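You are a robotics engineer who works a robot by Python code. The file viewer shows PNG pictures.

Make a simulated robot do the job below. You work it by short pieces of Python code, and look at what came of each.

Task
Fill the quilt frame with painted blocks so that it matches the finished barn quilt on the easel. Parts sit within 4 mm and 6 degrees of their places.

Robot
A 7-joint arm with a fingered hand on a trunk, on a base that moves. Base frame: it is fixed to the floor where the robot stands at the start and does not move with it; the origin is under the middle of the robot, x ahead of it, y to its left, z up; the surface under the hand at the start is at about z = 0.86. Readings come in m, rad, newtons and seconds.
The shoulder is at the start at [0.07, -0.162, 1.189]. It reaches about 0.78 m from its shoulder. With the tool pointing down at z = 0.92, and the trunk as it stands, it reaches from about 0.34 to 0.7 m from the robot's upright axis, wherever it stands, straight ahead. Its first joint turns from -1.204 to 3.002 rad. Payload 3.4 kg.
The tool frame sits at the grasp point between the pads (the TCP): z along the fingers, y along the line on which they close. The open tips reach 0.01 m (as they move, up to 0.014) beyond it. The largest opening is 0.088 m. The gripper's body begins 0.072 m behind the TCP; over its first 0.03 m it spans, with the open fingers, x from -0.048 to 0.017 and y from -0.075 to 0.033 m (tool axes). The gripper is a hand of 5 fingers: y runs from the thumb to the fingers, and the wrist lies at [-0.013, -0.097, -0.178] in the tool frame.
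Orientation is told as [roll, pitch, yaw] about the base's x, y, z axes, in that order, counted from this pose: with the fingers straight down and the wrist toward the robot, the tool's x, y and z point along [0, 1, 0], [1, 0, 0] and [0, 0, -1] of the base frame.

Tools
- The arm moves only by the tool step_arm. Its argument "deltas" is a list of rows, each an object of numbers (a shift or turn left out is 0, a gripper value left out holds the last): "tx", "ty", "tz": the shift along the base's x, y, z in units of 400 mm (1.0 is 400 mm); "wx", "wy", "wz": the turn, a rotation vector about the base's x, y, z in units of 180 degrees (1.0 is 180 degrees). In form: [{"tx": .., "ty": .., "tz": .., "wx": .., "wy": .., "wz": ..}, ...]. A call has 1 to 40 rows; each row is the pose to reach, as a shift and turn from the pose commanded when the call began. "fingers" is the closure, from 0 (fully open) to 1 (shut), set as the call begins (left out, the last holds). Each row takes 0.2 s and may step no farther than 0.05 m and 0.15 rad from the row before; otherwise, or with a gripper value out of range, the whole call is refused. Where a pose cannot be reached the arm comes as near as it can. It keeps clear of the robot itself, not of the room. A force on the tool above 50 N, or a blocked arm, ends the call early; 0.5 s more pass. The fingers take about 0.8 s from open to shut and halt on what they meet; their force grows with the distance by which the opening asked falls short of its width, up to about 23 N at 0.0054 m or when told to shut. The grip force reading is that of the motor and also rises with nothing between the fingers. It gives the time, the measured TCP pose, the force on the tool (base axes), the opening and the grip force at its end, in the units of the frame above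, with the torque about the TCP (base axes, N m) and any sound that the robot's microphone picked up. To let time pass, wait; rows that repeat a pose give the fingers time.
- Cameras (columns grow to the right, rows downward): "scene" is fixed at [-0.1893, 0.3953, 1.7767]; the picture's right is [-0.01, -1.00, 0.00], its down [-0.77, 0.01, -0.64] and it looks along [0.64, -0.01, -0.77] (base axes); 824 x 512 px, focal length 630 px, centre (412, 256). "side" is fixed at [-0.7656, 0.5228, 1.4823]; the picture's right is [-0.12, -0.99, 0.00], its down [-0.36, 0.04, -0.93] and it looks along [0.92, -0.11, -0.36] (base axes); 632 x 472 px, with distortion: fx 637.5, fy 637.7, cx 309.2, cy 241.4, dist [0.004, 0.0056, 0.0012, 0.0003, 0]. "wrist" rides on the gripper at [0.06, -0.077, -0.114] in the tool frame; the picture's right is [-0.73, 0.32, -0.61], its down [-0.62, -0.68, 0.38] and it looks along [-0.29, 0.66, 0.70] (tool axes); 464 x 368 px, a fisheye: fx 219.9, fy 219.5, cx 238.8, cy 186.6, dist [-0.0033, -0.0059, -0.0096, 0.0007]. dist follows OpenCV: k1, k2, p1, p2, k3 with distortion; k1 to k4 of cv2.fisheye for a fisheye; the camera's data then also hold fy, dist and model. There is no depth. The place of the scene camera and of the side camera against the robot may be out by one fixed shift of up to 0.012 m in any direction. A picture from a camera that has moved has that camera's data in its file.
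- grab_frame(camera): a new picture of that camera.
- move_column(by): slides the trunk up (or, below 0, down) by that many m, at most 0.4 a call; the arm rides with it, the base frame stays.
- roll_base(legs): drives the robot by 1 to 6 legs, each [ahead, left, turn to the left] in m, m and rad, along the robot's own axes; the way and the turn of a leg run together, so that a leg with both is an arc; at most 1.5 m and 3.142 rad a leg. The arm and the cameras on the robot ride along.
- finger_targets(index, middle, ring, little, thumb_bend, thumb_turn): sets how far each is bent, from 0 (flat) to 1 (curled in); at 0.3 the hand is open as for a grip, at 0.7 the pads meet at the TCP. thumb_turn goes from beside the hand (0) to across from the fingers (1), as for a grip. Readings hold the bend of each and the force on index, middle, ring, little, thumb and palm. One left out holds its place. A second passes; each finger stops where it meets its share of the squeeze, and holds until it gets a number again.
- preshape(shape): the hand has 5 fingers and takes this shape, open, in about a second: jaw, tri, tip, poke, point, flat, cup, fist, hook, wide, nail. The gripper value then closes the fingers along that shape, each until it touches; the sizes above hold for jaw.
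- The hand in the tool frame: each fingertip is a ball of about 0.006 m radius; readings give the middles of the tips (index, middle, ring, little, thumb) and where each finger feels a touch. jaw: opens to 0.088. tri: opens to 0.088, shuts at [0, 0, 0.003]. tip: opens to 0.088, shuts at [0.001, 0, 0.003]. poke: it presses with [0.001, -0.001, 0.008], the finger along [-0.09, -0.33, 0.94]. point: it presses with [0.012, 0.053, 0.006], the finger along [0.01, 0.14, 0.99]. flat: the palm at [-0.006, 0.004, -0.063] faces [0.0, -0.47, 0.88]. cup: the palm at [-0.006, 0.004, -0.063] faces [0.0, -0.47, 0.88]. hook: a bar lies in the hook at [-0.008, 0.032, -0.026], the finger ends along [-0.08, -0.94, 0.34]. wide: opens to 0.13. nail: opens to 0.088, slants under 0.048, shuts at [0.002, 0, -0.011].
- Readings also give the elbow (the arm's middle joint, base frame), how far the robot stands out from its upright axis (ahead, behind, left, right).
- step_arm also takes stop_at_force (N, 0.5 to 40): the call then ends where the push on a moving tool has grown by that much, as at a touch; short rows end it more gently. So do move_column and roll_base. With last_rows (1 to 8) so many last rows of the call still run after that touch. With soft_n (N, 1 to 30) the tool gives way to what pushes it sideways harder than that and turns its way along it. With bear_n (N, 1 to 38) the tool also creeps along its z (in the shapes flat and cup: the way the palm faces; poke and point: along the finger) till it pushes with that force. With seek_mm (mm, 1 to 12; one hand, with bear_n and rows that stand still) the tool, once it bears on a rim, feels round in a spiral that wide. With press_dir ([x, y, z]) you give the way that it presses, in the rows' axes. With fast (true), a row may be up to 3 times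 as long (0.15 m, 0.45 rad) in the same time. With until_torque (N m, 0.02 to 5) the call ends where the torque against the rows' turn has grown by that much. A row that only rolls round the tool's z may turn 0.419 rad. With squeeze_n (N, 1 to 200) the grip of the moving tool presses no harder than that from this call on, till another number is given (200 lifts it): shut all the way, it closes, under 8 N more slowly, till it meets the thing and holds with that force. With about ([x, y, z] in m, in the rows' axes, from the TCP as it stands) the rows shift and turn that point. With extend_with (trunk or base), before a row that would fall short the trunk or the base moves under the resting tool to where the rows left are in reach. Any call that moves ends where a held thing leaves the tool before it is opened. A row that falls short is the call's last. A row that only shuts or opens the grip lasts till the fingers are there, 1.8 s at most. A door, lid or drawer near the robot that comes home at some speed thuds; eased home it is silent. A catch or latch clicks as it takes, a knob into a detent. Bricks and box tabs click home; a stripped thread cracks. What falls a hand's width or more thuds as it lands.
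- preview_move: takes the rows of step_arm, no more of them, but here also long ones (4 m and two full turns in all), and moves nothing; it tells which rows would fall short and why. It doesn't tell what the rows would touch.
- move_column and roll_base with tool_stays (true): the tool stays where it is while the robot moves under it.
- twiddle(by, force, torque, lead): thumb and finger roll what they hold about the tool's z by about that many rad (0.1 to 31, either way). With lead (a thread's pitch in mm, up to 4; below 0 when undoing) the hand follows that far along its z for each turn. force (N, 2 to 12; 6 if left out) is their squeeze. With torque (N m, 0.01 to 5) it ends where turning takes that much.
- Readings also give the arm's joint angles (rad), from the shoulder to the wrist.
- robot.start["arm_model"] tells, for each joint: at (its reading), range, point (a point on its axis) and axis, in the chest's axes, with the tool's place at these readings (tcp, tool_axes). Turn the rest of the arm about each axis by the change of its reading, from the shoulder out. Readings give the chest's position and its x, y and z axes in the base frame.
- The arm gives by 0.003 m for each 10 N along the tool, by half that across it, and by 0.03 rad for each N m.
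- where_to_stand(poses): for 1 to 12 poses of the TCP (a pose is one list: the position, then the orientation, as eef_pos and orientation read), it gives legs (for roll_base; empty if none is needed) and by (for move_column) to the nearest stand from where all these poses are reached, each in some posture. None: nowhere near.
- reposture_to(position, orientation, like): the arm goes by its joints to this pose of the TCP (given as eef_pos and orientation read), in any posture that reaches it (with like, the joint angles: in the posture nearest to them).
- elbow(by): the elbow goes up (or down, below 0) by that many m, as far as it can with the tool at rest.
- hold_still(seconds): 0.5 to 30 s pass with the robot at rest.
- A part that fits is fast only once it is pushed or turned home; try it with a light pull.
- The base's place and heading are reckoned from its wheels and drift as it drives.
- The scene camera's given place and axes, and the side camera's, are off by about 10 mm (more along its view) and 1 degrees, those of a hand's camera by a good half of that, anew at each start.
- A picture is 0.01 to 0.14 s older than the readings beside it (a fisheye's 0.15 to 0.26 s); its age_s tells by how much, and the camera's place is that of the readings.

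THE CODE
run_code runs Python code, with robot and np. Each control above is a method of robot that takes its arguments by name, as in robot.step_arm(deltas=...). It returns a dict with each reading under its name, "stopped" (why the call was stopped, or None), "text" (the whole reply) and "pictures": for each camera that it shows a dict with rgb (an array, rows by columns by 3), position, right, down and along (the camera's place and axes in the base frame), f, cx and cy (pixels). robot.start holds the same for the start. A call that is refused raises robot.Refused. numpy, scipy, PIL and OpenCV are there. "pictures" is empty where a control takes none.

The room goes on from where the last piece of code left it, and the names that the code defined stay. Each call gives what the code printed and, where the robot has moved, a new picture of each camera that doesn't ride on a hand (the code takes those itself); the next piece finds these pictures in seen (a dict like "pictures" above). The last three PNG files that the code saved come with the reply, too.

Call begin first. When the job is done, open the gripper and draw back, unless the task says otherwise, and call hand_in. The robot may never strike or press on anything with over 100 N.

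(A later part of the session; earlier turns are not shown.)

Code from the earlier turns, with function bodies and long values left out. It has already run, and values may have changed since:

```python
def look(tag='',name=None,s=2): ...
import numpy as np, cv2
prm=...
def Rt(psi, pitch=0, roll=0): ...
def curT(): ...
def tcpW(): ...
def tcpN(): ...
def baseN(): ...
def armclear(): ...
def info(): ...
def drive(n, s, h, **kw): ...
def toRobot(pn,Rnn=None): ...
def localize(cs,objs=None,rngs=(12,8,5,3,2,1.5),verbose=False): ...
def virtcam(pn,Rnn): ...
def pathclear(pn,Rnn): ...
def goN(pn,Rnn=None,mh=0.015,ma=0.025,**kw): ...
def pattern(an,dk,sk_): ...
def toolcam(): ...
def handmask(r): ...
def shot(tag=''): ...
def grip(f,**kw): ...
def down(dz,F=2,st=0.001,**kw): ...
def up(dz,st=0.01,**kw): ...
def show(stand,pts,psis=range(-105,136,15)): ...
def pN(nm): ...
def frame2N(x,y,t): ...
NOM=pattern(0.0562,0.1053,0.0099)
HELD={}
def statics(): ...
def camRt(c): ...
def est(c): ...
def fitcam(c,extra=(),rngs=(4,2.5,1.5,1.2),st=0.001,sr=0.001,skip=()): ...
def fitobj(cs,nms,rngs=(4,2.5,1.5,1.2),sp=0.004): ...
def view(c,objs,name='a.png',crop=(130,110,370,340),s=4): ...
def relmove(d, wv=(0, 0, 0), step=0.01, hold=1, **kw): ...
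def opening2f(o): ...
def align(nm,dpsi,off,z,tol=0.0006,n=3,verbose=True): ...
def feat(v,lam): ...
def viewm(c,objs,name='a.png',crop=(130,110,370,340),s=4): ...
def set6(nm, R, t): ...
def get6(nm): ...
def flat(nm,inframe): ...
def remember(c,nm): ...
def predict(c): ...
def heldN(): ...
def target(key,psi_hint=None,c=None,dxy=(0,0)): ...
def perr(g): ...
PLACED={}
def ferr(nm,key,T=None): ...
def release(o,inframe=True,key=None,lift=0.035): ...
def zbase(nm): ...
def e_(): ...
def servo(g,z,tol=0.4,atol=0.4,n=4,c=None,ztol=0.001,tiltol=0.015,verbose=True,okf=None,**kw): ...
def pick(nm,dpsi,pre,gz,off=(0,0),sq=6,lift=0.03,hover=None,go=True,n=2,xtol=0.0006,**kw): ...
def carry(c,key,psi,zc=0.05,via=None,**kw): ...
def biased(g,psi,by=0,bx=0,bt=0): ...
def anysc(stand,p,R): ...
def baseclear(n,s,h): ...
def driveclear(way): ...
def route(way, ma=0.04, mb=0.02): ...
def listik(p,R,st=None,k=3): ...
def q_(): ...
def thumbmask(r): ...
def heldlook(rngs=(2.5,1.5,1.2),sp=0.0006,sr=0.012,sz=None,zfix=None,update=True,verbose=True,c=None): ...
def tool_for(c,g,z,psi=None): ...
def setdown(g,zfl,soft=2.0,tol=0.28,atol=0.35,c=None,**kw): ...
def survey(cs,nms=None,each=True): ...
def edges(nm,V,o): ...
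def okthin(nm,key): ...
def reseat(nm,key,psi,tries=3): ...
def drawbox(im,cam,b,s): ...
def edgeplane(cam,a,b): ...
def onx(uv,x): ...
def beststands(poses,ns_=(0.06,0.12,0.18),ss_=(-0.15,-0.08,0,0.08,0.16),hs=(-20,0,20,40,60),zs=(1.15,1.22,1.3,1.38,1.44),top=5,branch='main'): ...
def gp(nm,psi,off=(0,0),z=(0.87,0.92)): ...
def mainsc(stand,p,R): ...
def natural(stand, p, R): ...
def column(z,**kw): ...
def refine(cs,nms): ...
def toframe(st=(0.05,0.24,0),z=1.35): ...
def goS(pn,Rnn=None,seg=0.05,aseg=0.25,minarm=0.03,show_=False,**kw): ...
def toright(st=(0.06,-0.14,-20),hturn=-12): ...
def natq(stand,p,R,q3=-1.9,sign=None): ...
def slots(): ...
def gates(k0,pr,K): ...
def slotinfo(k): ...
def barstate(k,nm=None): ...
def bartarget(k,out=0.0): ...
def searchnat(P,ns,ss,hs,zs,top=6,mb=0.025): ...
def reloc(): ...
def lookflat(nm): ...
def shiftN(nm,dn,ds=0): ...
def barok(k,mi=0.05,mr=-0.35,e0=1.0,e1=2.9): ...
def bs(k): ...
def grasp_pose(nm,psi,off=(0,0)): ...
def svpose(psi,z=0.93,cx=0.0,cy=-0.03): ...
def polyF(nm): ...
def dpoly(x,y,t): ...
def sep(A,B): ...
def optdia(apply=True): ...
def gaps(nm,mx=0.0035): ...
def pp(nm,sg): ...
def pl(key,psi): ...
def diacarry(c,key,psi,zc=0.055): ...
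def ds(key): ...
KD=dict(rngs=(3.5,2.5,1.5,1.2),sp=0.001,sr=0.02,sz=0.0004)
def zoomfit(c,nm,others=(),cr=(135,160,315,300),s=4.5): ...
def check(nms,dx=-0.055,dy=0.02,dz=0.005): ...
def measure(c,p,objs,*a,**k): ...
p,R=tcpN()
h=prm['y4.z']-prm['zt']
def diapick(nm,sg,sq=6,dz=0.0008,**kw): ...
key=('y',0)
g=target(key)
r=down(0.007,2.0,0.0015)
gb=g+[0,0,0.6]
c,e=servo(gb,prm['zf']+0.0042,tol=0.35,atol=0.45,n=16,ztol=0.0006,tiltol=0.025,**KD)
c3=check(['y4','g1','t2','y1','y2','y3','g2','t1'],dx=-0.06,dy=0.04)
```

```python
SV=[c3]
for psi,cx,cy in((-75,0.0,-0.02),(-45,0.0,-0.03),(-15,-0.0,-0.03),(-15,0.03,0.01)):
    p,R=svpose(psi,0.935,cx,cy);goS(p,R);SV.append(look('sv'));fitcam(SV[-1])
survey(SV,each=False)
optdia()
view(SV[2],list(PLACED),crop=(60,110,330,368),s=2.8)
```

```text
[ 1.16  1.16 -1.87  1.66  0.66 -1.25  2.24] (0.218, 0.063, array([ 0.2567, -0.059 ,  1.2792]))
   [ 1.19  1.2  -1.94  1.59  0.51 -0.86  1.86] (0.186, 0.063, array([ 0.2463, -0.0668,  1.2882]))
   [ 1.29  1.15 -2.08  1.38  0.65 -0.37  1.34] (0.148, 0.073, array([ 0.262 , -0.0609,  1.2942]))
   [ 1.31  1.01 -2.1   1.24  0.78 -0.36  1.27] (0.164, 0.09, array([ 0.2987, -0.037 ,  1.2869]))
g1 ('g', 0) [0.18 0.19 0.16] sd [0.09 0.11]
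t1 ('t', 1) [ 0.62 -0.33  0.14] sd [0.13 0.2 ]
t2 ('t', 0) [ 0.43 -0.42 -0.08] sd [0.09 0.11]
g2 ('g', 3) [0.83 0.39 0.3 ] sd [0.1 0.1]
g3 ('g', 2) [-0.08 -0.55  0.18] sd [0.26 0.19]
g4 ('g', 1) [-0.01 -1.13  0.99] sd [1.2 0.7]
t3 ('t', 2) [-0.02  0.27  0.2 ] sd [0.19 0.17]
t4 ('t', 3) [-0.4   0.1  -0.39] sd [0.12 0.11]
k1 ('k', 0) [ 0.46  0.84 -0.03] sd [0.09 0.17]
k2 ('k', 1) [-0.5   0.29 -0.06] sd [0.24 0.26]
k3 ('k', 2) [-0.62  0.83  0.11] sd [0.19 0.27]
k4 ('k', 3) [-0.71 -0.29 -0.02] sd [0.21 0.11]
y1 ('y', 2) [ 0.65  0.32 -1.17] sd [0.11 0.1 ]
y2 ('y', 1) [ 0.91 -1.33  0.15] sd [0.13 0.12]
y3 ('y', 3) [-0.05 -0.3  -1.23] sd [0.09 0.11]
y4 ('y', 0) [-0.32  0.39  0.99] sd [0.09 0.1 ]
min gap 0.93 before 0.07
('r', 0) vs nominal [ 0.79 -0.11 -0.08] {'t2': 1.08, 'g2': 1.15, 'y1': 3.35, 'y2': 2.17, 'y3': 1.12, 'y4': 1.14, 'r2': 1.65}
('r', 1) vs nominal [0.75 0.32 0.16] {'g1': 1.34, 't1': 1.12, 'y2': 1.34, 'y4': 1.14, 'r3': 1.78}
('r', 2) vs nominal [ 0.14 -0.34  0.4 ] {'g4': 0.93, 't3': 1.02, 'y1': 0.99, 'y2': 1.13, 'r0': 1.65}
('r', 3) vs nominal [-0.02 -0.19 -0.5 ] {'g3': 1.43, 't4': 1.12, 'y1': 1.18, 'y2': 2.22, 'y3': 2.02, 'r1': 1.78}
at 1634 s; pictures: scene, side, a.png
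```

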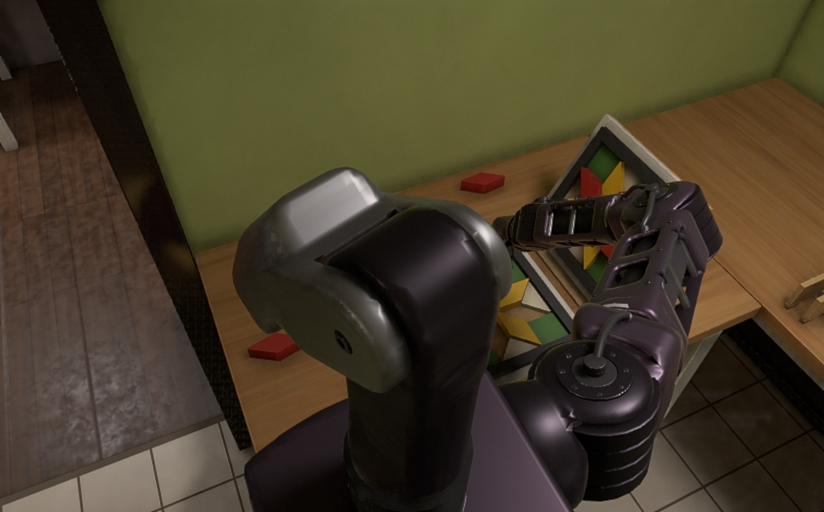

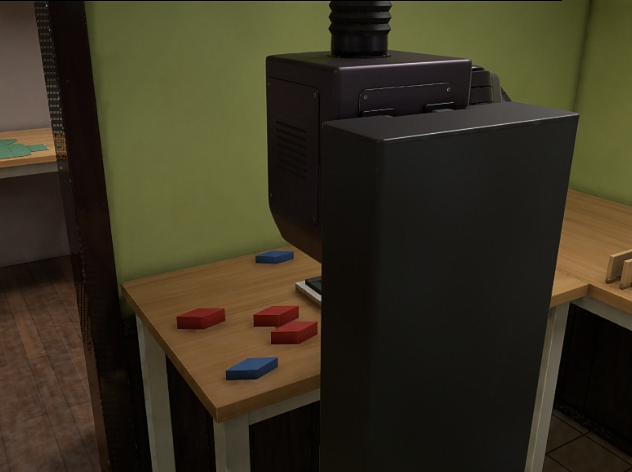

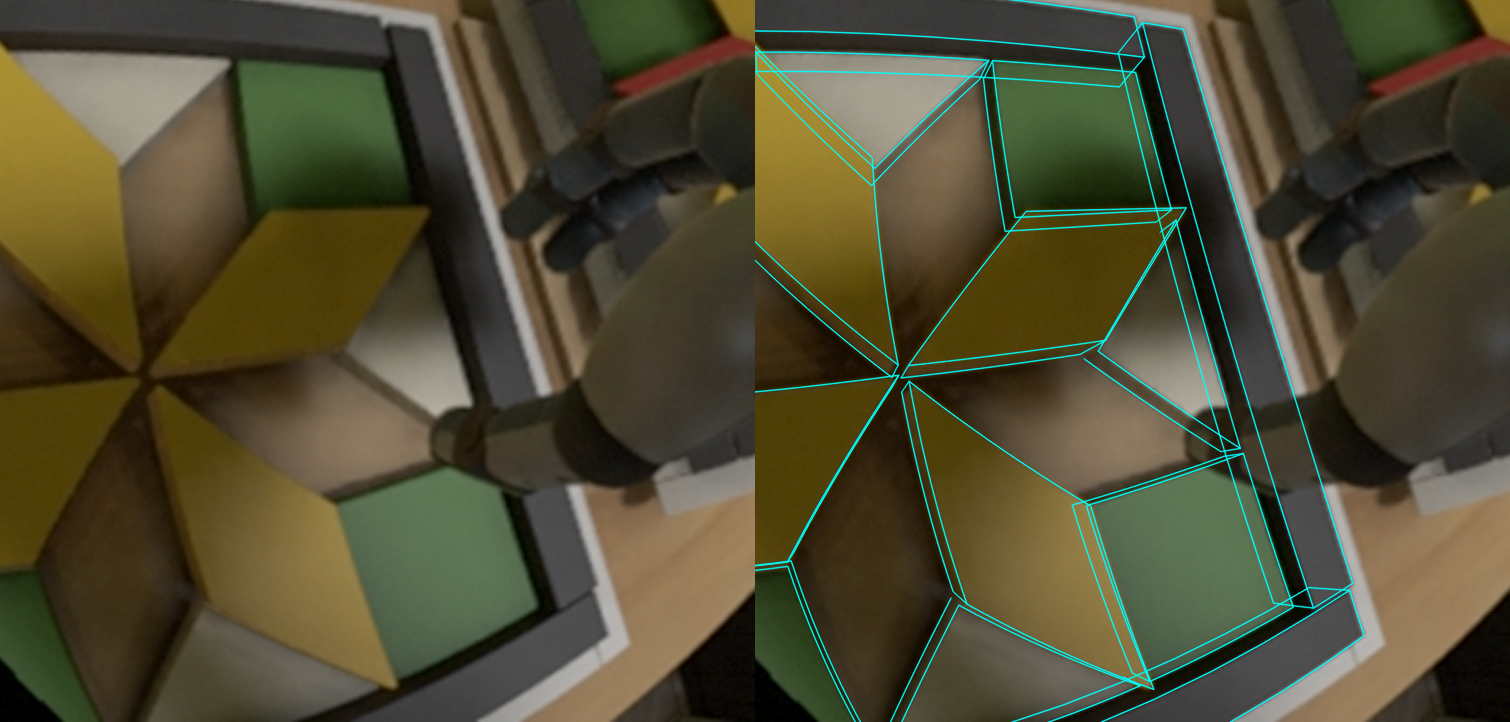

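```python
goS((0.55,0.15,0.98),Rt(-10));c0=look('a')
P_,ps=pp('r1',1);goS((*P_[0][0][:2],0.945),Rt(ps));
c=look('b');refine([c0,c],['r1'])
c=diapick('r1',1,dz=0.0012);info()
key=('r',1)
c=diacarry(c,key,0)
def outw(g,mm): return g+[mm*1e-3*np.cos(np.radians(g[2])),mm*1e-3*np.sin(np.radians(g[2])),0]
def along(key):
    e=ferr(HELD['nm'],key);a=np.radians(target(key)[2]);return e[0]*np.cos(a)+e[1]*np.sin(a)
g=target(key)
c,e=servo(outw(g,1.8),prm['zf']+0.030,tol=0.8,atol=0.8,n=5,tiltol=0.025,**KD);ds(key);print(along(key));info()
zoomfit(c,'r1',['g1','t1','y2','y4'],cr=(150,140,330,300))
```

```text
[ 1.36  0.95 -1.99  1.88  0.47 -0.96  1.64] (0.265, 0.281, array([ 0.3192, -0.0237,  1.2935]))
   [ 1.27  0.27 -1.94  1.37  0.62 -0.84  1.43] (0.331, 0.24, array([0.4136, 0.1545, 1.251 ]))
refine 0.15 {'r1': [0.4, -0.3, 0.2]}
  aligned [-0.3 -0.2 -0.2] [-0.4 -0.2 -0.1]
  at grasp 1 [-0.3  0.2  0.3] ff [0.0, 0.0, 0.0, 0.1, 0.0, 0.0]
  closed 0.034 [3.1, 2.9, 0.0, 0.1, 5.9, 0.1] moved [-0.6 -0.1 -0. ] 62 0.15 touch [[0.0082, 0.0174, 0.0027], [-0.0073, 0.0179, 0.0027], None, None, [0.0004, -0.0203, 0.0018]]
held r1 cam 61 0.16 obj 94 0.3 slip(tool) [ 0.4 -0.1  0.1] [0.4 0.6 0.3] in tool [-4.1 -0.5 28.4] pose [ 0.6149  0.3852 79.7116] z 0.8928 tilt [ 0.5 -0.5] ff [3.1, 2.8, 0.0, 0.1, 5.8, 0.0] open 0.034
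t 1657.2 tcpN [0.6141 0.388  0.9212] rpy [ 0.4  0.1 13. ] F [-0.3, -0.5, 0.1] open 0.034 ff [3.1, 2.8, 0.0, 0.1, 5.8, 0.0] q [1.232, 0.253, -1.962, 1.299, 0.585, -0.777, 1.433] clear (0.33, 0.237, array([0.4099, 0.1611, 1.238 ])) base [ 0.055  0.376 -0.337  1.35 ]
   [ 1.33  1.12 -2.06  1.73  0.45 -0.55  1.38] (0.244, 0.197, array([ 0.2719, -0.0547,  1.2993]))
stand 84 [np.float64(0.0052), np.float64(0.0284), np.float64(0.0608)] med 0.226 n 952 inl 0.87
t 1665.9 tcpN [0.5388 0.0684 0.9546] rpy [ 0.1 -0.2  0.8] F [0.0, 0.0, 0.2] open 0.0334 ff [2.8, 3.2, 0.0, 0.0, 6.0, 0.0] q [1.326, 1.122, -2.056, 1.726, 0.449, -0.546, 1.381] clear (0.243, 0.197, array([ 0.2716, -0.0563,  1.2986])) base [ 0.053  0.374 -0.148  1.35 ]
held r1 cam 905 0.22 obj 98 0.2 slip(tool) [ 0.  -0.2 -0.2] [ 0.3 -0.1 -0.6] in tool [-4.  -0.7 28.3] pose [ 0.5385  0.0649 68.2047] z 0.9258 tilt [0.3 0. ] ff [2.8, 3.3, 0.0, 0.0, 6.1, 0.1] open 0.0334
  servo 3 (-1.63 1.08 -0.09|25.5) (0.09 -0.81 0.08|-0.6) (0.23 -0.53 0.18|-0.3) tilt [0.1 0. ] F [0.34, -0.02, -0.08] in tool [-3.6 -1.2 28.3]
   err [0.91 1.14 0.18] z 29.7 tilt [0.1 0. ] {'g1': 0.4, 't1': 0.82, 'y2': 2.41, 'y4': 1.32} ff [2.9, 3.6, 0.0, 0.0, 6.6, 0.0]
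1.3986575434172035
t 1669.7 tcpN [0.541  0.0665 0.9285] rpy [-1.1 -0.5  0.8] F [0.5, 0.8, -0.6] open 0.0331 ff [2.9, 3.6, 0.0, 0.0, 6.6, 0.0] q [1.229, 1.077, -2.012, 1.655, 0.354, -0.534, 1.445] clear (0.234, 0.189, array([ 0.278 , -0.0487,  1.2813])) base [ 0.053  0.374 -0.148  1.35 ]
at 1670 s; pictures: scene, side, a.png
```

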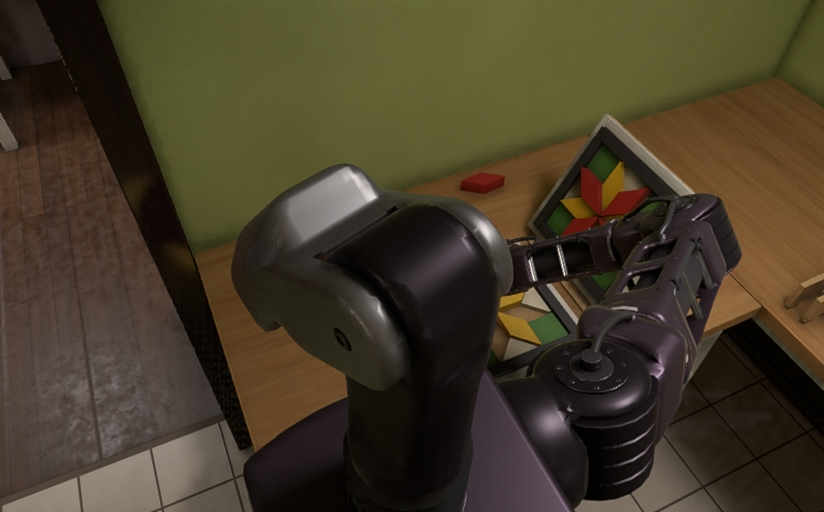

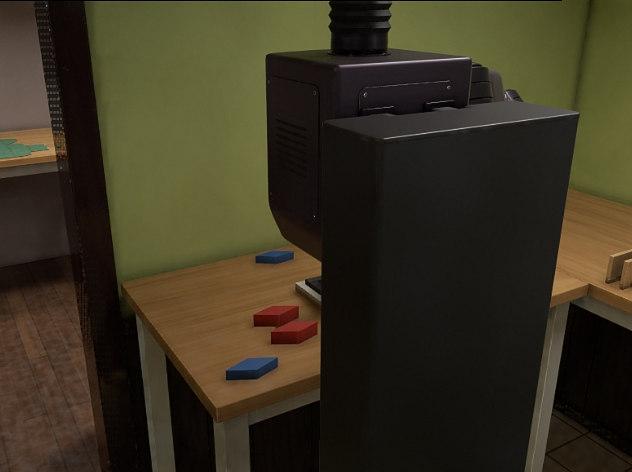

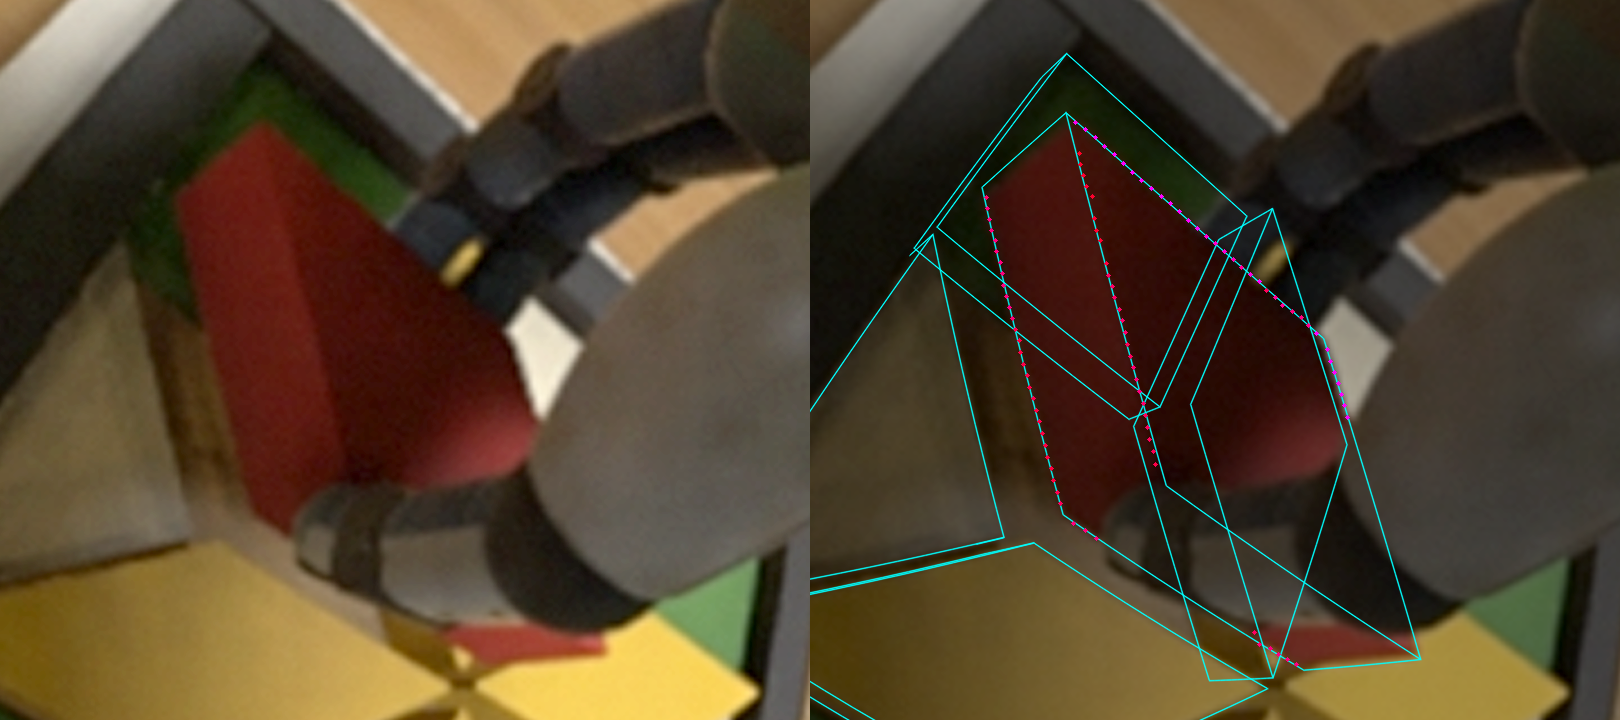

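```python
def gmin(kinds):
    v=[x for n,x in gaps(HELD['nm'],0.005).items() if n[0] in kinds];return min(v) if v else 5
def zrel(): return (prm[HELD['nm']+'.z']-prm['zf'])*1e3
def redstage1(key):
    g=target(key)
    c,e=servo(outw(g,1.7),prm['zf']+0.0220,n=12,tiltol=0.02,okf=lambda:gmin('y')>1.15 and gmin('r')>1.5 and 0.7<along(key)<2.3,**KD);ds(key)
    r=down((zrel()-14.5)*1e-3,1.8,0.0015);print('   stop:',r['stopped']);c=heldlook(verbose=False,**KD);ds(key)
    return c,zrel()<16.5
def redstage2(key):
    g=target(key)
    c,e=servo(outw(g,-0.4),prm['zf']+0.0135,n=12,tiltol=0.02,okf=lambda:gmin('gt')>0.75 and gmin('y')>0.2 and gmin('r')>0.3,**KD);ds(key)
    r=down((zrel()-7)*1e-3,1.8,0.0015);print('   stop:',r['stopped']);c=heldlook(verbose=False,**KD);ds(key)
    return c,zrel()<8.8
c,ok=redstage1(key)
if ok: c,ok=redstage2(key)
print(ok,along(key))
zoomfit(c,'r1',['g1','t1','y2','y4'],cr=(150,140,330,300))
```

```text
servo 3 (0.41 -0.91 1.38|7.7) (0.24 1.05 -1.05|-0.1) (-0.17 0.14 -0.09|-0.8) tilt [0.2 0.1] F [0.24, -0.26, -0.8] in tool [-3.7 -1.1 28.5]
   err [ 0.48  1.71 -0.09] z 21.2 tilt [0.2 0.1] {'g1': 0.78, 't1': 0.26, 'y2': 1.76, 'y4': 2.0} ff [3.0, 2.9, 0.0, 0.0, 6.0, 0.0]
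   stop: None
   err [ 0.48  1.24 -0.04] z 15.5 tilt [0.1 0.1] {'g1': 0.82, 't1': 0.6, 'y2': 1.8, 'y4': 1.67} ff [3.0, 2.9, 0.1, 0.0, 6.0, 0.1]
  servo 2 (0.57 1.51 -0.03|2.1) (-0.30 0.06 -0.07|0.1) tilt [-0.   0.2] F [0.22, -0.15, -0.13] in tool [-3.6 -1.  28.5]
   err [-0.45 -0.31 -0.07] z 13.6 tilt [-0.   0.2] {'g1': 1.74, 't1': 1.03, 'y1': 3.08, 'y2': 0.84, 'y3': 3.37, 'y4': 1.24} ff [3.0, 2.9, 0.0, 0.0, 5.9, 0.0]
   stop: None
   err [-1.   -0.84  0.37] z 7.3 tilt [-0.   0.5] {'g1': 2.3, 't1': 0.71, 'y1': 2.41, 'y2': 0.52, 'y3': 3.03, 'y4': 1.33} ff [2.9, 3.5, 0.0, 0.1, 6.4, 0.0]
True -1.1554145458847447
at 1678 s; pictures: scene, side, a.png
```

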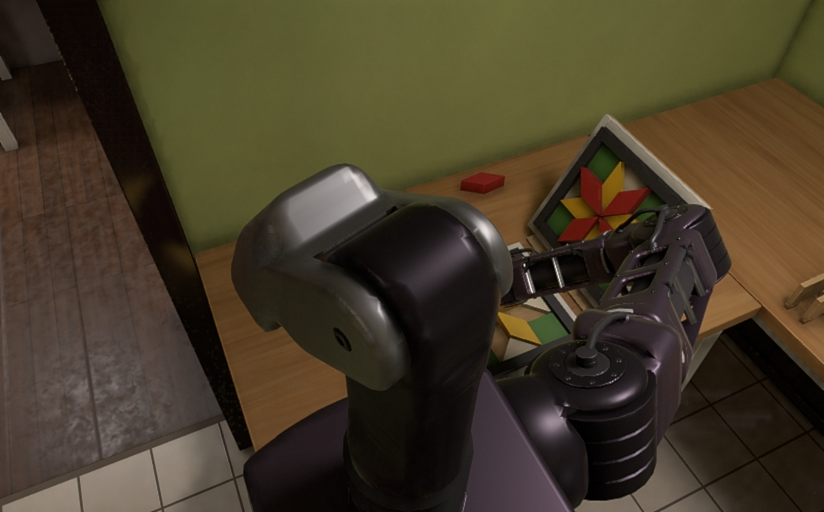

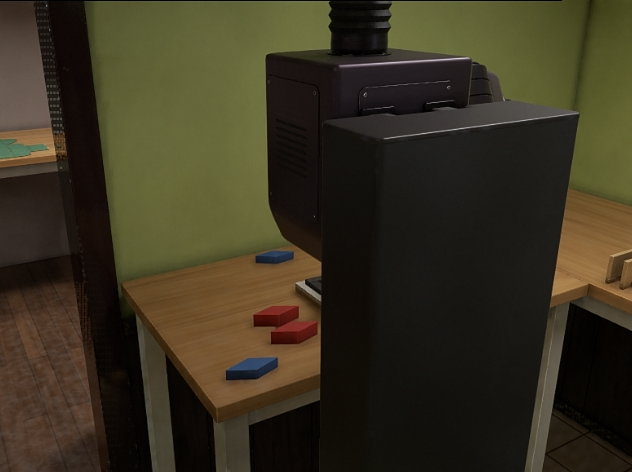

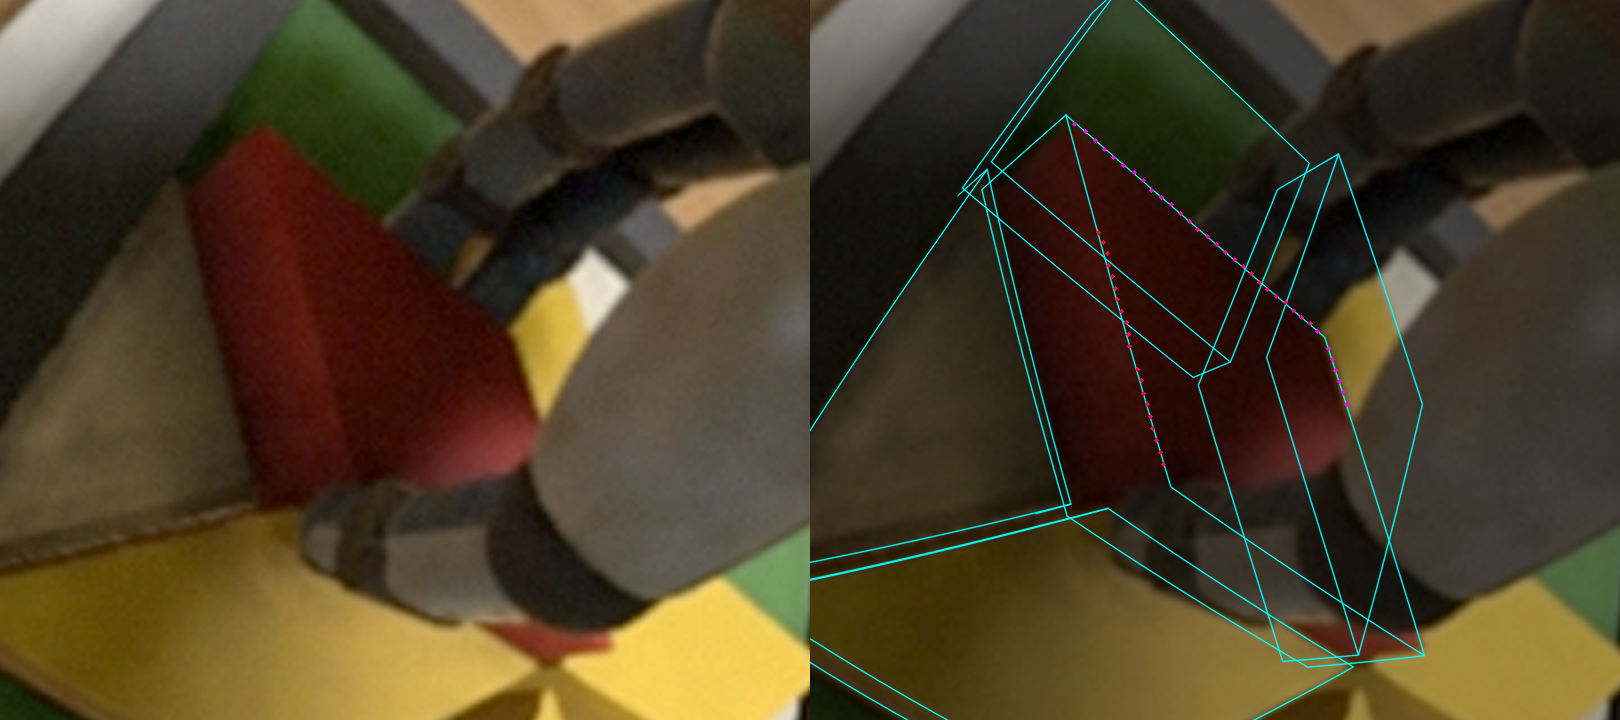

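```python
def redfinish(key):
    nm=HELD['nm'];e=ferr(nm,key)
    r=relmove([-0.6e-3*e[0],-0.6e-3*e[1],(4.0-zrel())*1e-3],step=0.0015,stop_at_force=1.8);print('   stop:',r['stopped'])
    grip(1.0,squeeze_n=2.5);c=heldlook(verbose=False,**KD);ds(key)
    c2=release(0.045,key=key);print(gaps(nm),'vs nominal',np.round(ferr(nm,key,NOM),2));return c2
c2=redfinish(key)
c3=check(['r1','g1','t1','y2','y4'],dx=-0.055,dy=0.03)
optdia()
```

```text
stop: None
   err [-0.87 -0.43  0.77] z 3.8 tilt [-0.3  0.7] {'g1': 2.11, 't1': 0.19, 'y1': 2.86, 'y2': 0.6, 'y3': 2.89, 'y4': 1.45} ff [1.4, 1.4, 0.1, 0.0, 2.8, 0.0]
  released ff [0.0, 0.0, 0.0, 0.0, 0.1, 0.1] open 0.0461
  shift on release [ 0.09  0.76 -0.95] after lift [ 0.23  1.   -0.76] 47 0.14
  error [-0.63  0.57  0.  ]
{'g1': 1.97, 't1': 0.27, 'y2': 0.72, 'y4': 2.0} vs nominal [0.11 0.89 0.17]
   [ 1.41  1.07 -2.2   1.45  0.68 -0.31  1.19] (0.187, 0.14, array([ 0.2873, -0.051 ,  1.3045]))
r1 ('r', 1) [-0.61  0.42  0.01] sd [0.1  0.34]
g1 ('g', 0) [0.38 0.37 0.09] sd [0.17 0.14]
t1 ('t', 1) [0.32 0.05 0.46] sd [0.33 0.19]
y2 ('y', 1) [ 0.45 -0.9  -0.51] sd [0.17 0.14]
y4 ('y', 0) [-0.18  0.5   1.04] sd [0.32 0.3 ]
{'g1': 2.12, 't1': 0.79, 'y2': 1.33, 'y4': 1.9}
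min gap 0.87 before 0.07
('r', 0) vs nominal [ 0.73 -0.08 -0.08] {'t2': 1.1, 'g2': 1.18, 'y1': 3.33, 'y2': 3.12, 'y3': 1.09, 'y4': 1.17, 'r2': 2.02}
('r', 2) vs nominal [-0.09 -0.44  0.2 ] {'g4': 0.87, 't3': 0.94, 'y1': 0.91, 'y2': 0.98, 'r0': 2.02}
('r', 3) vs nominal [ 0.19  0.12 -0.73] {'g3': 1.46, 't4': 1.16, 'y1': 1.28, 'y2': 2.57, 'y3': 1.85, 'r1': 2.25}
at 1687 s; pictures: scene, side, a.png
```

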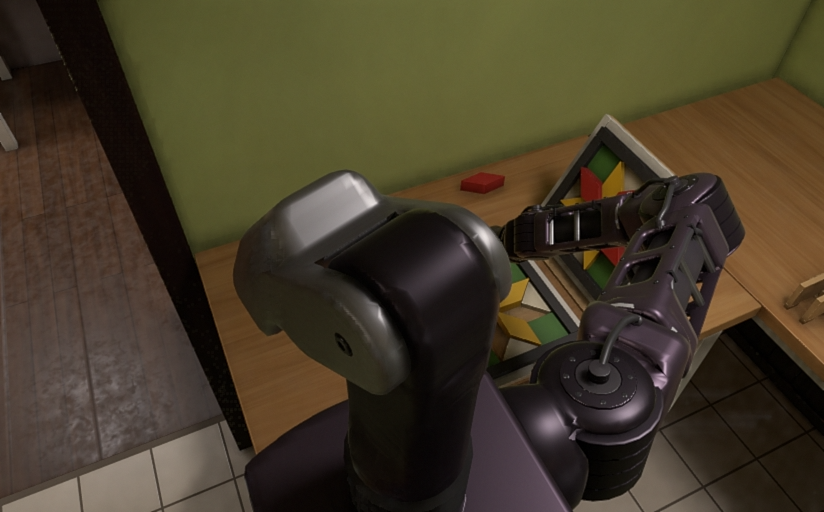

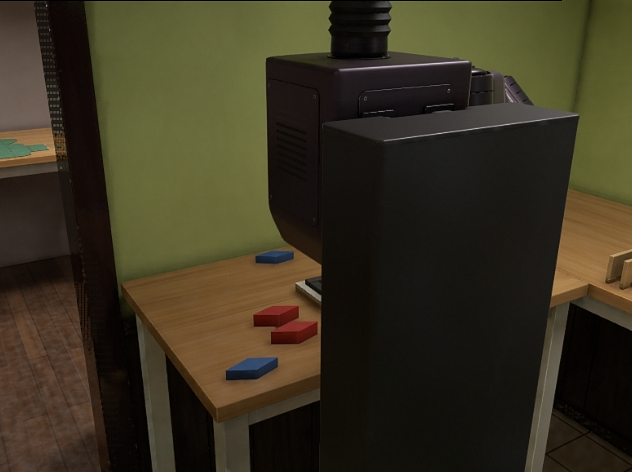

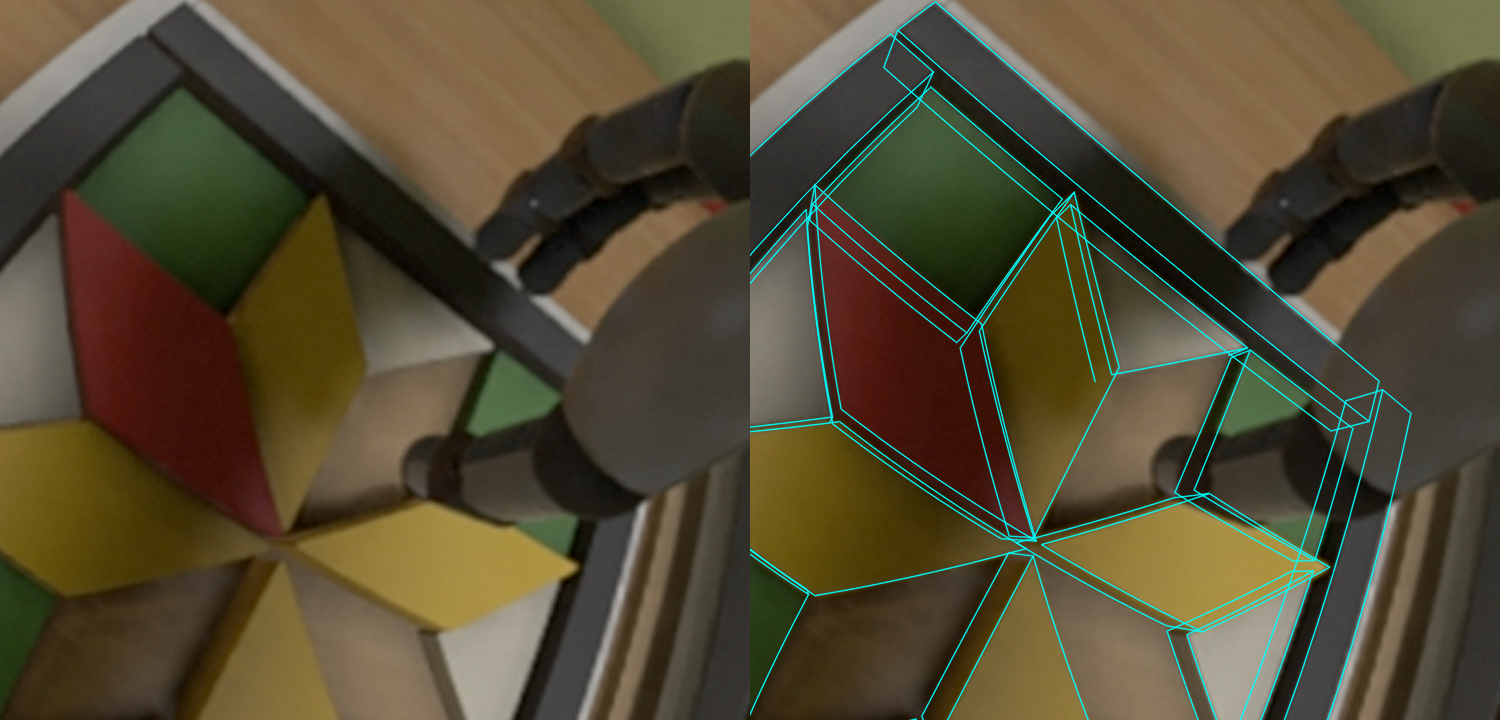

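```python
goS((0.54,0.14,0.96),Rt(5));c0=look('a')
P_,ps=pp('r2',1);goS((*P_[0][0][:2],0.945),Rt(ps));
c=look('b');refine([c0,c],['r2','r3'])
c=diapick('r2',1,dz=0.0012,lift=0.05);info()
key=('r',0)
searchnat(pl(key,-90)+pl(('r',2),-90),(0.05,0.08),(0.45,0.5,0.55,0.6),(0,10,20),(1.3,1.35,1.4),top=4)
```

```text
[ 1.34  1.02 -2.03  1.84  0.44 -0.7   1.41] (0.261, 0.268, array([ 0.2997, -0.0385,  1.2907]))
   [ 1.29  0.74 -2.01  1.8   0.4  -0.79  1.46] (0.276, 0.306, array([0.3564, 0.0213, 1.268 ]))
refine 0.16 {'r2': [0.3, 0.0, 0.2], 'r3': [0.2, -0.3, -0.1]}
  aligned [-0.7  0.  -0.2] [0.1 0.3 0.3]
  at grasp 1 [ 0.3 -0.1  0.2] ff [0.0, 0.0, 0.1, 0.0, 0.0, 0.0]
  closed 0.035 [3.0, 2.6, 0.0, 0.0, 5.5, 0.1] moved [-1.9 -0.2 -0.2] 61 0.42 touch [[0.0077, 0.0166, 0.0031], [-0.007, 0.0172, 0.0031], None, None, [0.0003, -0.0221, 0.002]]
held r2 cam 443 0.15 obj 102 0.15 slip(tool) [0.1 0.  0.3] [0.4 0.6 0.2] in tool [-3.2 -2.1 28.5] pose [ 0.543   0.2508 82.1477] z 0.9072 tilt [ 0.6 -0.4] ff [2.9, 2.5, 0.1, 0.0, 5.4, 0.0] open 0.0349
t 1707.1 tcpN [0.5436 0.2553 0.935 ] rpy [-0.3 -0.2 15. ] F [-0.7, -0.4, 0.4] open 0.0349 ff [2.9, 2.5, 0.1, 0.0, 5.4, 0.0] q [1.253, 0.74, -1.997, 1.794, 0.361, -0.789, 1.463] clear (0.274, 0.308, array([0.3538, 0.0228, 1.2599])) base [ 0.055  0.377 -0.327  1.348]
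(np.float64(0.35), (0.08, 0.55, 10, 1.35), array([ 0.98,  0.95, -1.98,  0.54,  1.36, -0.77,  1.78]), np.float64(0.125), np.float64(0.041))
(np.float64(0.35), (0.08, 0.55, 20, 1.35), array([ 0.85,  1.15, -1.99,  0.63,  1.47, -0.68,  1.83]), np.float64(0.125), np.float64(0.041))
(np.float64(0.35), (0.08, 0.6, 20, 1.3), array([ 0.88,  1.19, -2.02,  0.43,  1.75, -0.69,  1.47]), np.float64(0.125), np.float64(0.06))
(np.float64(0.34), (0.08, 0.5, 10, 1.4), array([ 0.9 ,  0.82, -2.  ,  0.51,  1.32, -0.76,  1.94]), np.float64(0.125), np.float64(0.029))
at 1707 s; pictures: scene, side
```

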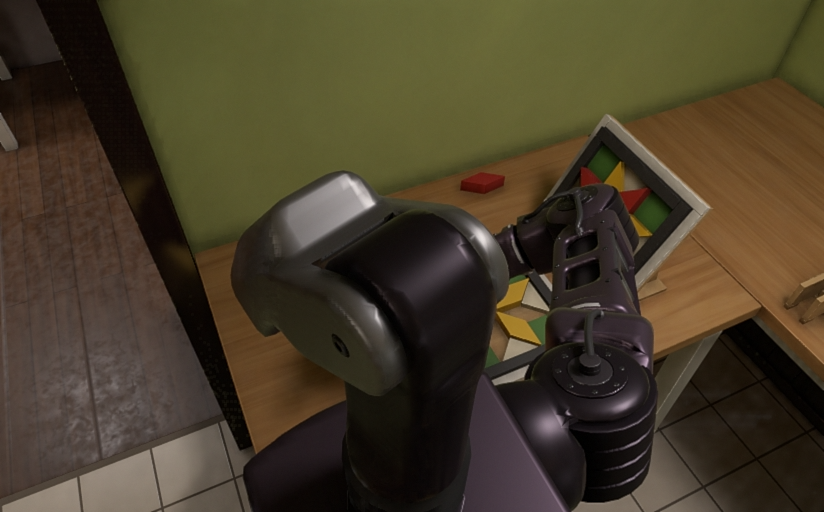

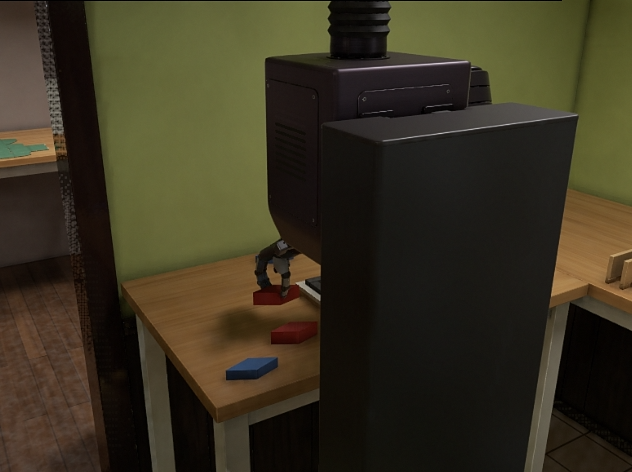

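```python
goS((0.55,0.10,0.96),Rt(-30))
route([(0.055,0.53,0),(0.07,0.53,0),(0.07,0.53,10)]);c=reloc();c=heldlook(**KD)
c=diacarry(c,key,-90)
g=target(key)
c,e=servo(outw(g,1.8),prm['zf']+0.032,tol=0.9,atol=0.9,n=5,tiltol=0.025,**KD);ds(key);print(along(key));info()
zoomfit(c,'r2',['g2','t2','y3','y4'],cr=(150,140,330,300))
```

```text
[ 1.21  0.97 -1.85  1.79  0.48 -1.11  1.81] (0.257, 0.224, array([ 0.3062, -0.0262,  1.2718]))
route clearance 0.206 0.045 tcp z 0.959
stand 87 [np.float64(0.0069), np.float64(0.0314), np.float64(0.0627)] med 0.246 n 346 inl 0.92
t 1716.0 tcpN [0.6053 0.3466 0.9576] rpy [ -0.    0.3 -19.6] F [-0.3, 0.3, -0.2] open 0.0349 ff [2.9, 2.4, 0.0, 0.0, 5.4, 0.0] q [1.211, 0.97, -1.854, 1.791, 0.482, -1.112, 1.812] clear (0.343, 0.246, array([0.3876, 0.1781, 1.2734])) base [ 0.069  0.529 10.047  1.351]
held r2 cam 336 0.25 obj 91 0.13 slip(tool) [ 0.5 -0.1  0.2] [-0.6  0.9  1.8] in tool [-2.6 -2.2 28.7] pose [ 0.602   0.3448 45.7823] z 0.9293 tilt [ 1.  -1.5] ff [2.8, 2.3, 0.0, 0.0, 5.1, 0.0] open 0.0351
   [ 1.1   1.17 -1.74  0.96  1.03 -1.06  1.86] (0.274, 0.116, array([0.342 , 0.1336, 1.2763]))
stand 87 [np.float64(0.007), np.float64(0.0323), np.float64(0.0586)] med 0.193 n 750 inl 0.89
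t 1724.4 tcpN [ 0.5703 -0.0066  0.9547] rpy [ -1.7   0.1 -88.3] F [0.7, -1.1, -0.4] open 0.0335 ff [3.1, 1.9, 0.0, 0.0, 4.9, 0.0] q [1.096, 1.168, -1.738, 0.965, 1.025, -1.061, 1.866] clear (0.275, 0.117, array([0.3426, 0.1354, 1.2763])) base [0.071 0.532 9.811 1.349]
held r2 cam 746 0.2 obj 79 0.48 slip(tool) [ 1.   0.2 -0.1] [0.2 1.  0.9] in tool [-1.7 -2.1 28.5] pose [  0.5669  -0.0041 -23.6339] z 0.9257 tilt [ 0.7 -0.8] ff [3.2, 1.9, 0.0, 0.1, 5.0, 0.0] open 0.0335
  servo 3 (-1.67 1.95 -0.99|23.4) (-0.80 -1.47 2.08|-0.7) (0.86 -0.83 -0.66|0.1) tilt [-0.3 -0.3] F [-0.02, -0.03, -0.37] in tool [-2.3 -1.9 28.8]
   err [ 2.52 -1.52 -0.66] z 32.1 tilt [-0.3 -0.3] {'t2': 0.3, 'g2': -0.86, 'y3': 2.37, 'y4': 2.19} ff [2.8, 2.3, 0.0, 0.0, 5.1, 0.0]
2.913390162673407
t 1728.7 tcpN [ 0.5731 -0.0085  0.9309] rpy [ -1.3  -0.4 -89.5] F [0.4, -0.2, -0.5] open 0.0335 ff [2.8, 2.3, 0.0, 0.0, 5.1, 0.0] q [1.033, 1.089, -1.724, 0.831, 1.049, -1.009, 1.861] clear (0.264, 0.109, array([0.3539, 0.1502, 1.2579])) base [0.071 0.532 9.811 1.349]
at 1729 s; pictures: scene, side, a.png
```

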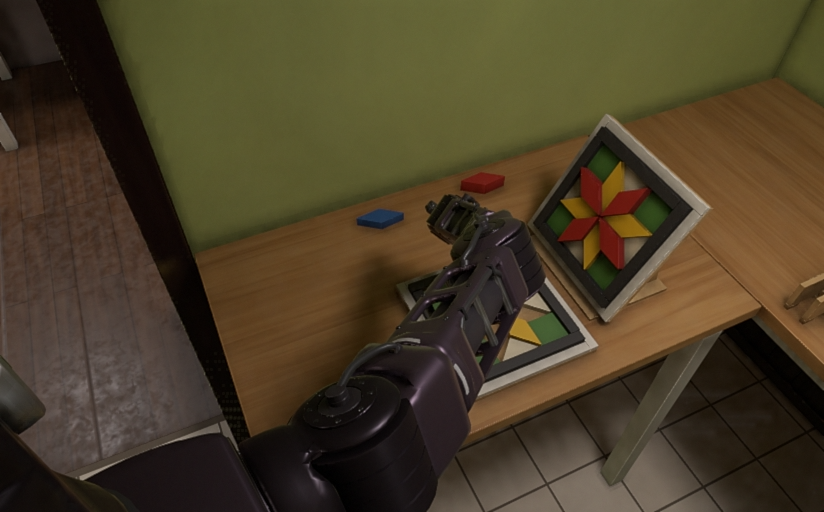

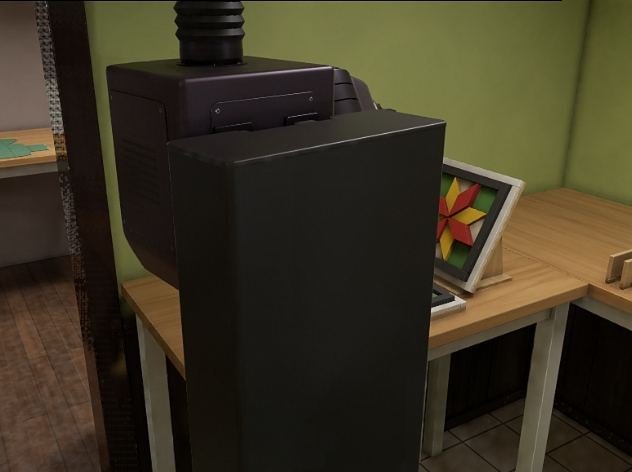

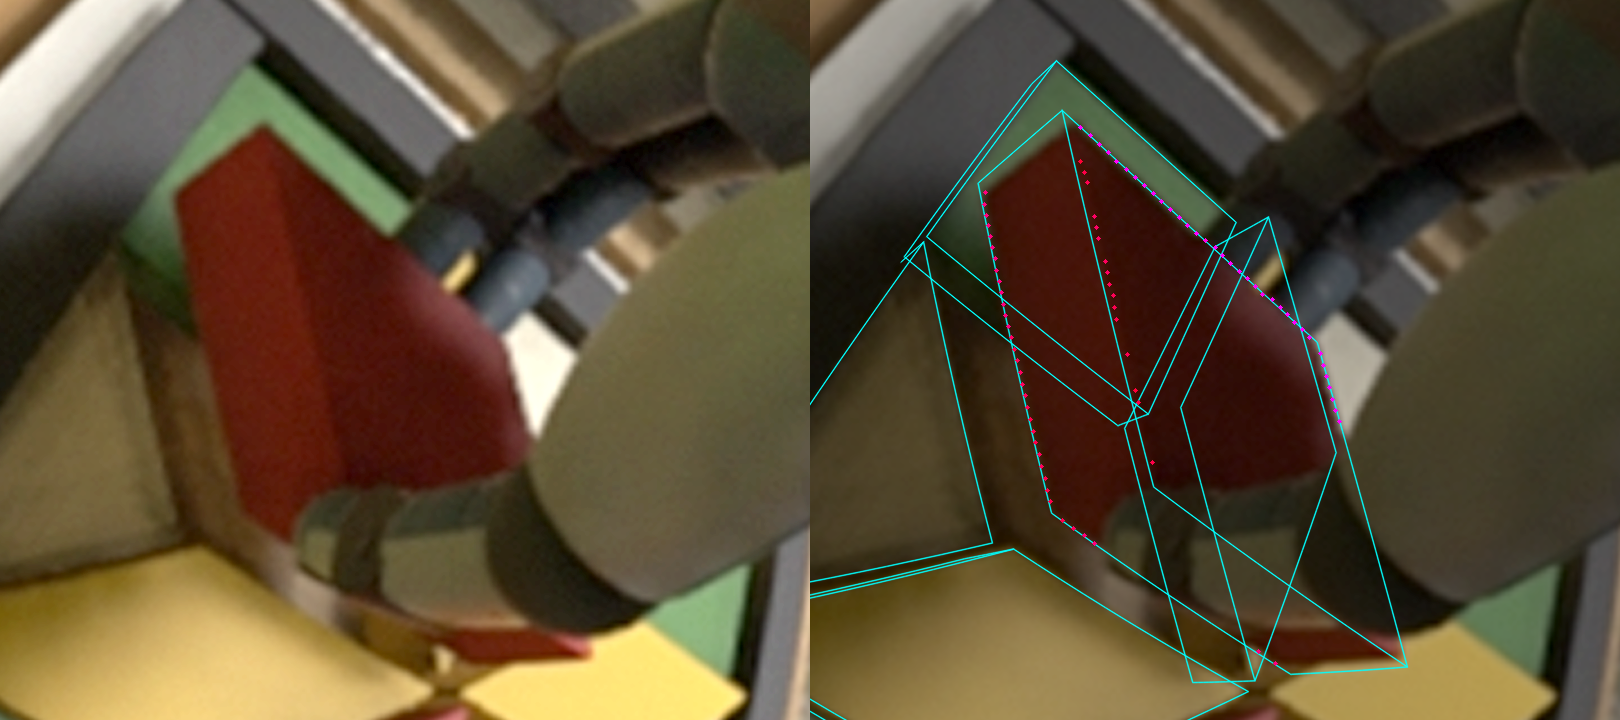

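```python
c,ok=redstage1(key)
if ok: c,ok=redstage2(key)
print(ok,along(key));info()
zoomfit(c,'r2',['g2','t2','y3','y4'],cr=(150,140,330,300))
```

```text
servo 3 (0.52 -0.46 -0.67|9.9) (0.69 0.70 -0.10|0.1) (-0.39 -0.04 0.07|-0.1) tilt [0.  0.2] F [-0.08, -0.32, -0.04] in tool [-2.4 -1.8 29. ]
   err [ 1.18 -0.7   0.07] z 21.9 tilt [0.  0.2] {'t2': 0.71, 'g2': 0.53, 'y3': 1.39, 'y4': 1.93} ff [2.8, 2.5, 0.1, 0.1, 5.1, 0.1]
STOPPED: stopped in row 5: the force on the tool changed by as much as was asked; the commanded pose now lies on the row's line, as far along as the tool got
   stop: stopped in row 5: the force on the tool changed by as much as was asked; the commanded pose now lies on the row's line, as far along as the tool got
   err [ 0.29 -1.89  2.17] z 17.6 tilt [-0.7  1.8] {'t2': 0.5, 'g2': -0.65, 'y3': -1.74} ff [2.7, 2.5, 0.0, 0.1, 5.5, 0.0]
False 0.9999061408014946
t 1733.4 tcpN [ 0.5729 -0.0094  0.9167] rpy [ -2.   -0.  -89.1] F [-0.3, 0.6, 0.5] open 0.0335 ff [2.7, 2.5, 0.0, 0.1, 5.5, 0.0] q [0.993, 1.04, -1.712, 0.74, 1.077, -0.969, 1.817] clear (0.256, 0.105, array([0.3595, 0.1599, 1.2457])) base [0.071 0.532 9.811 1.349]
at 1733 s; pictures: scene, side, a.png
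```

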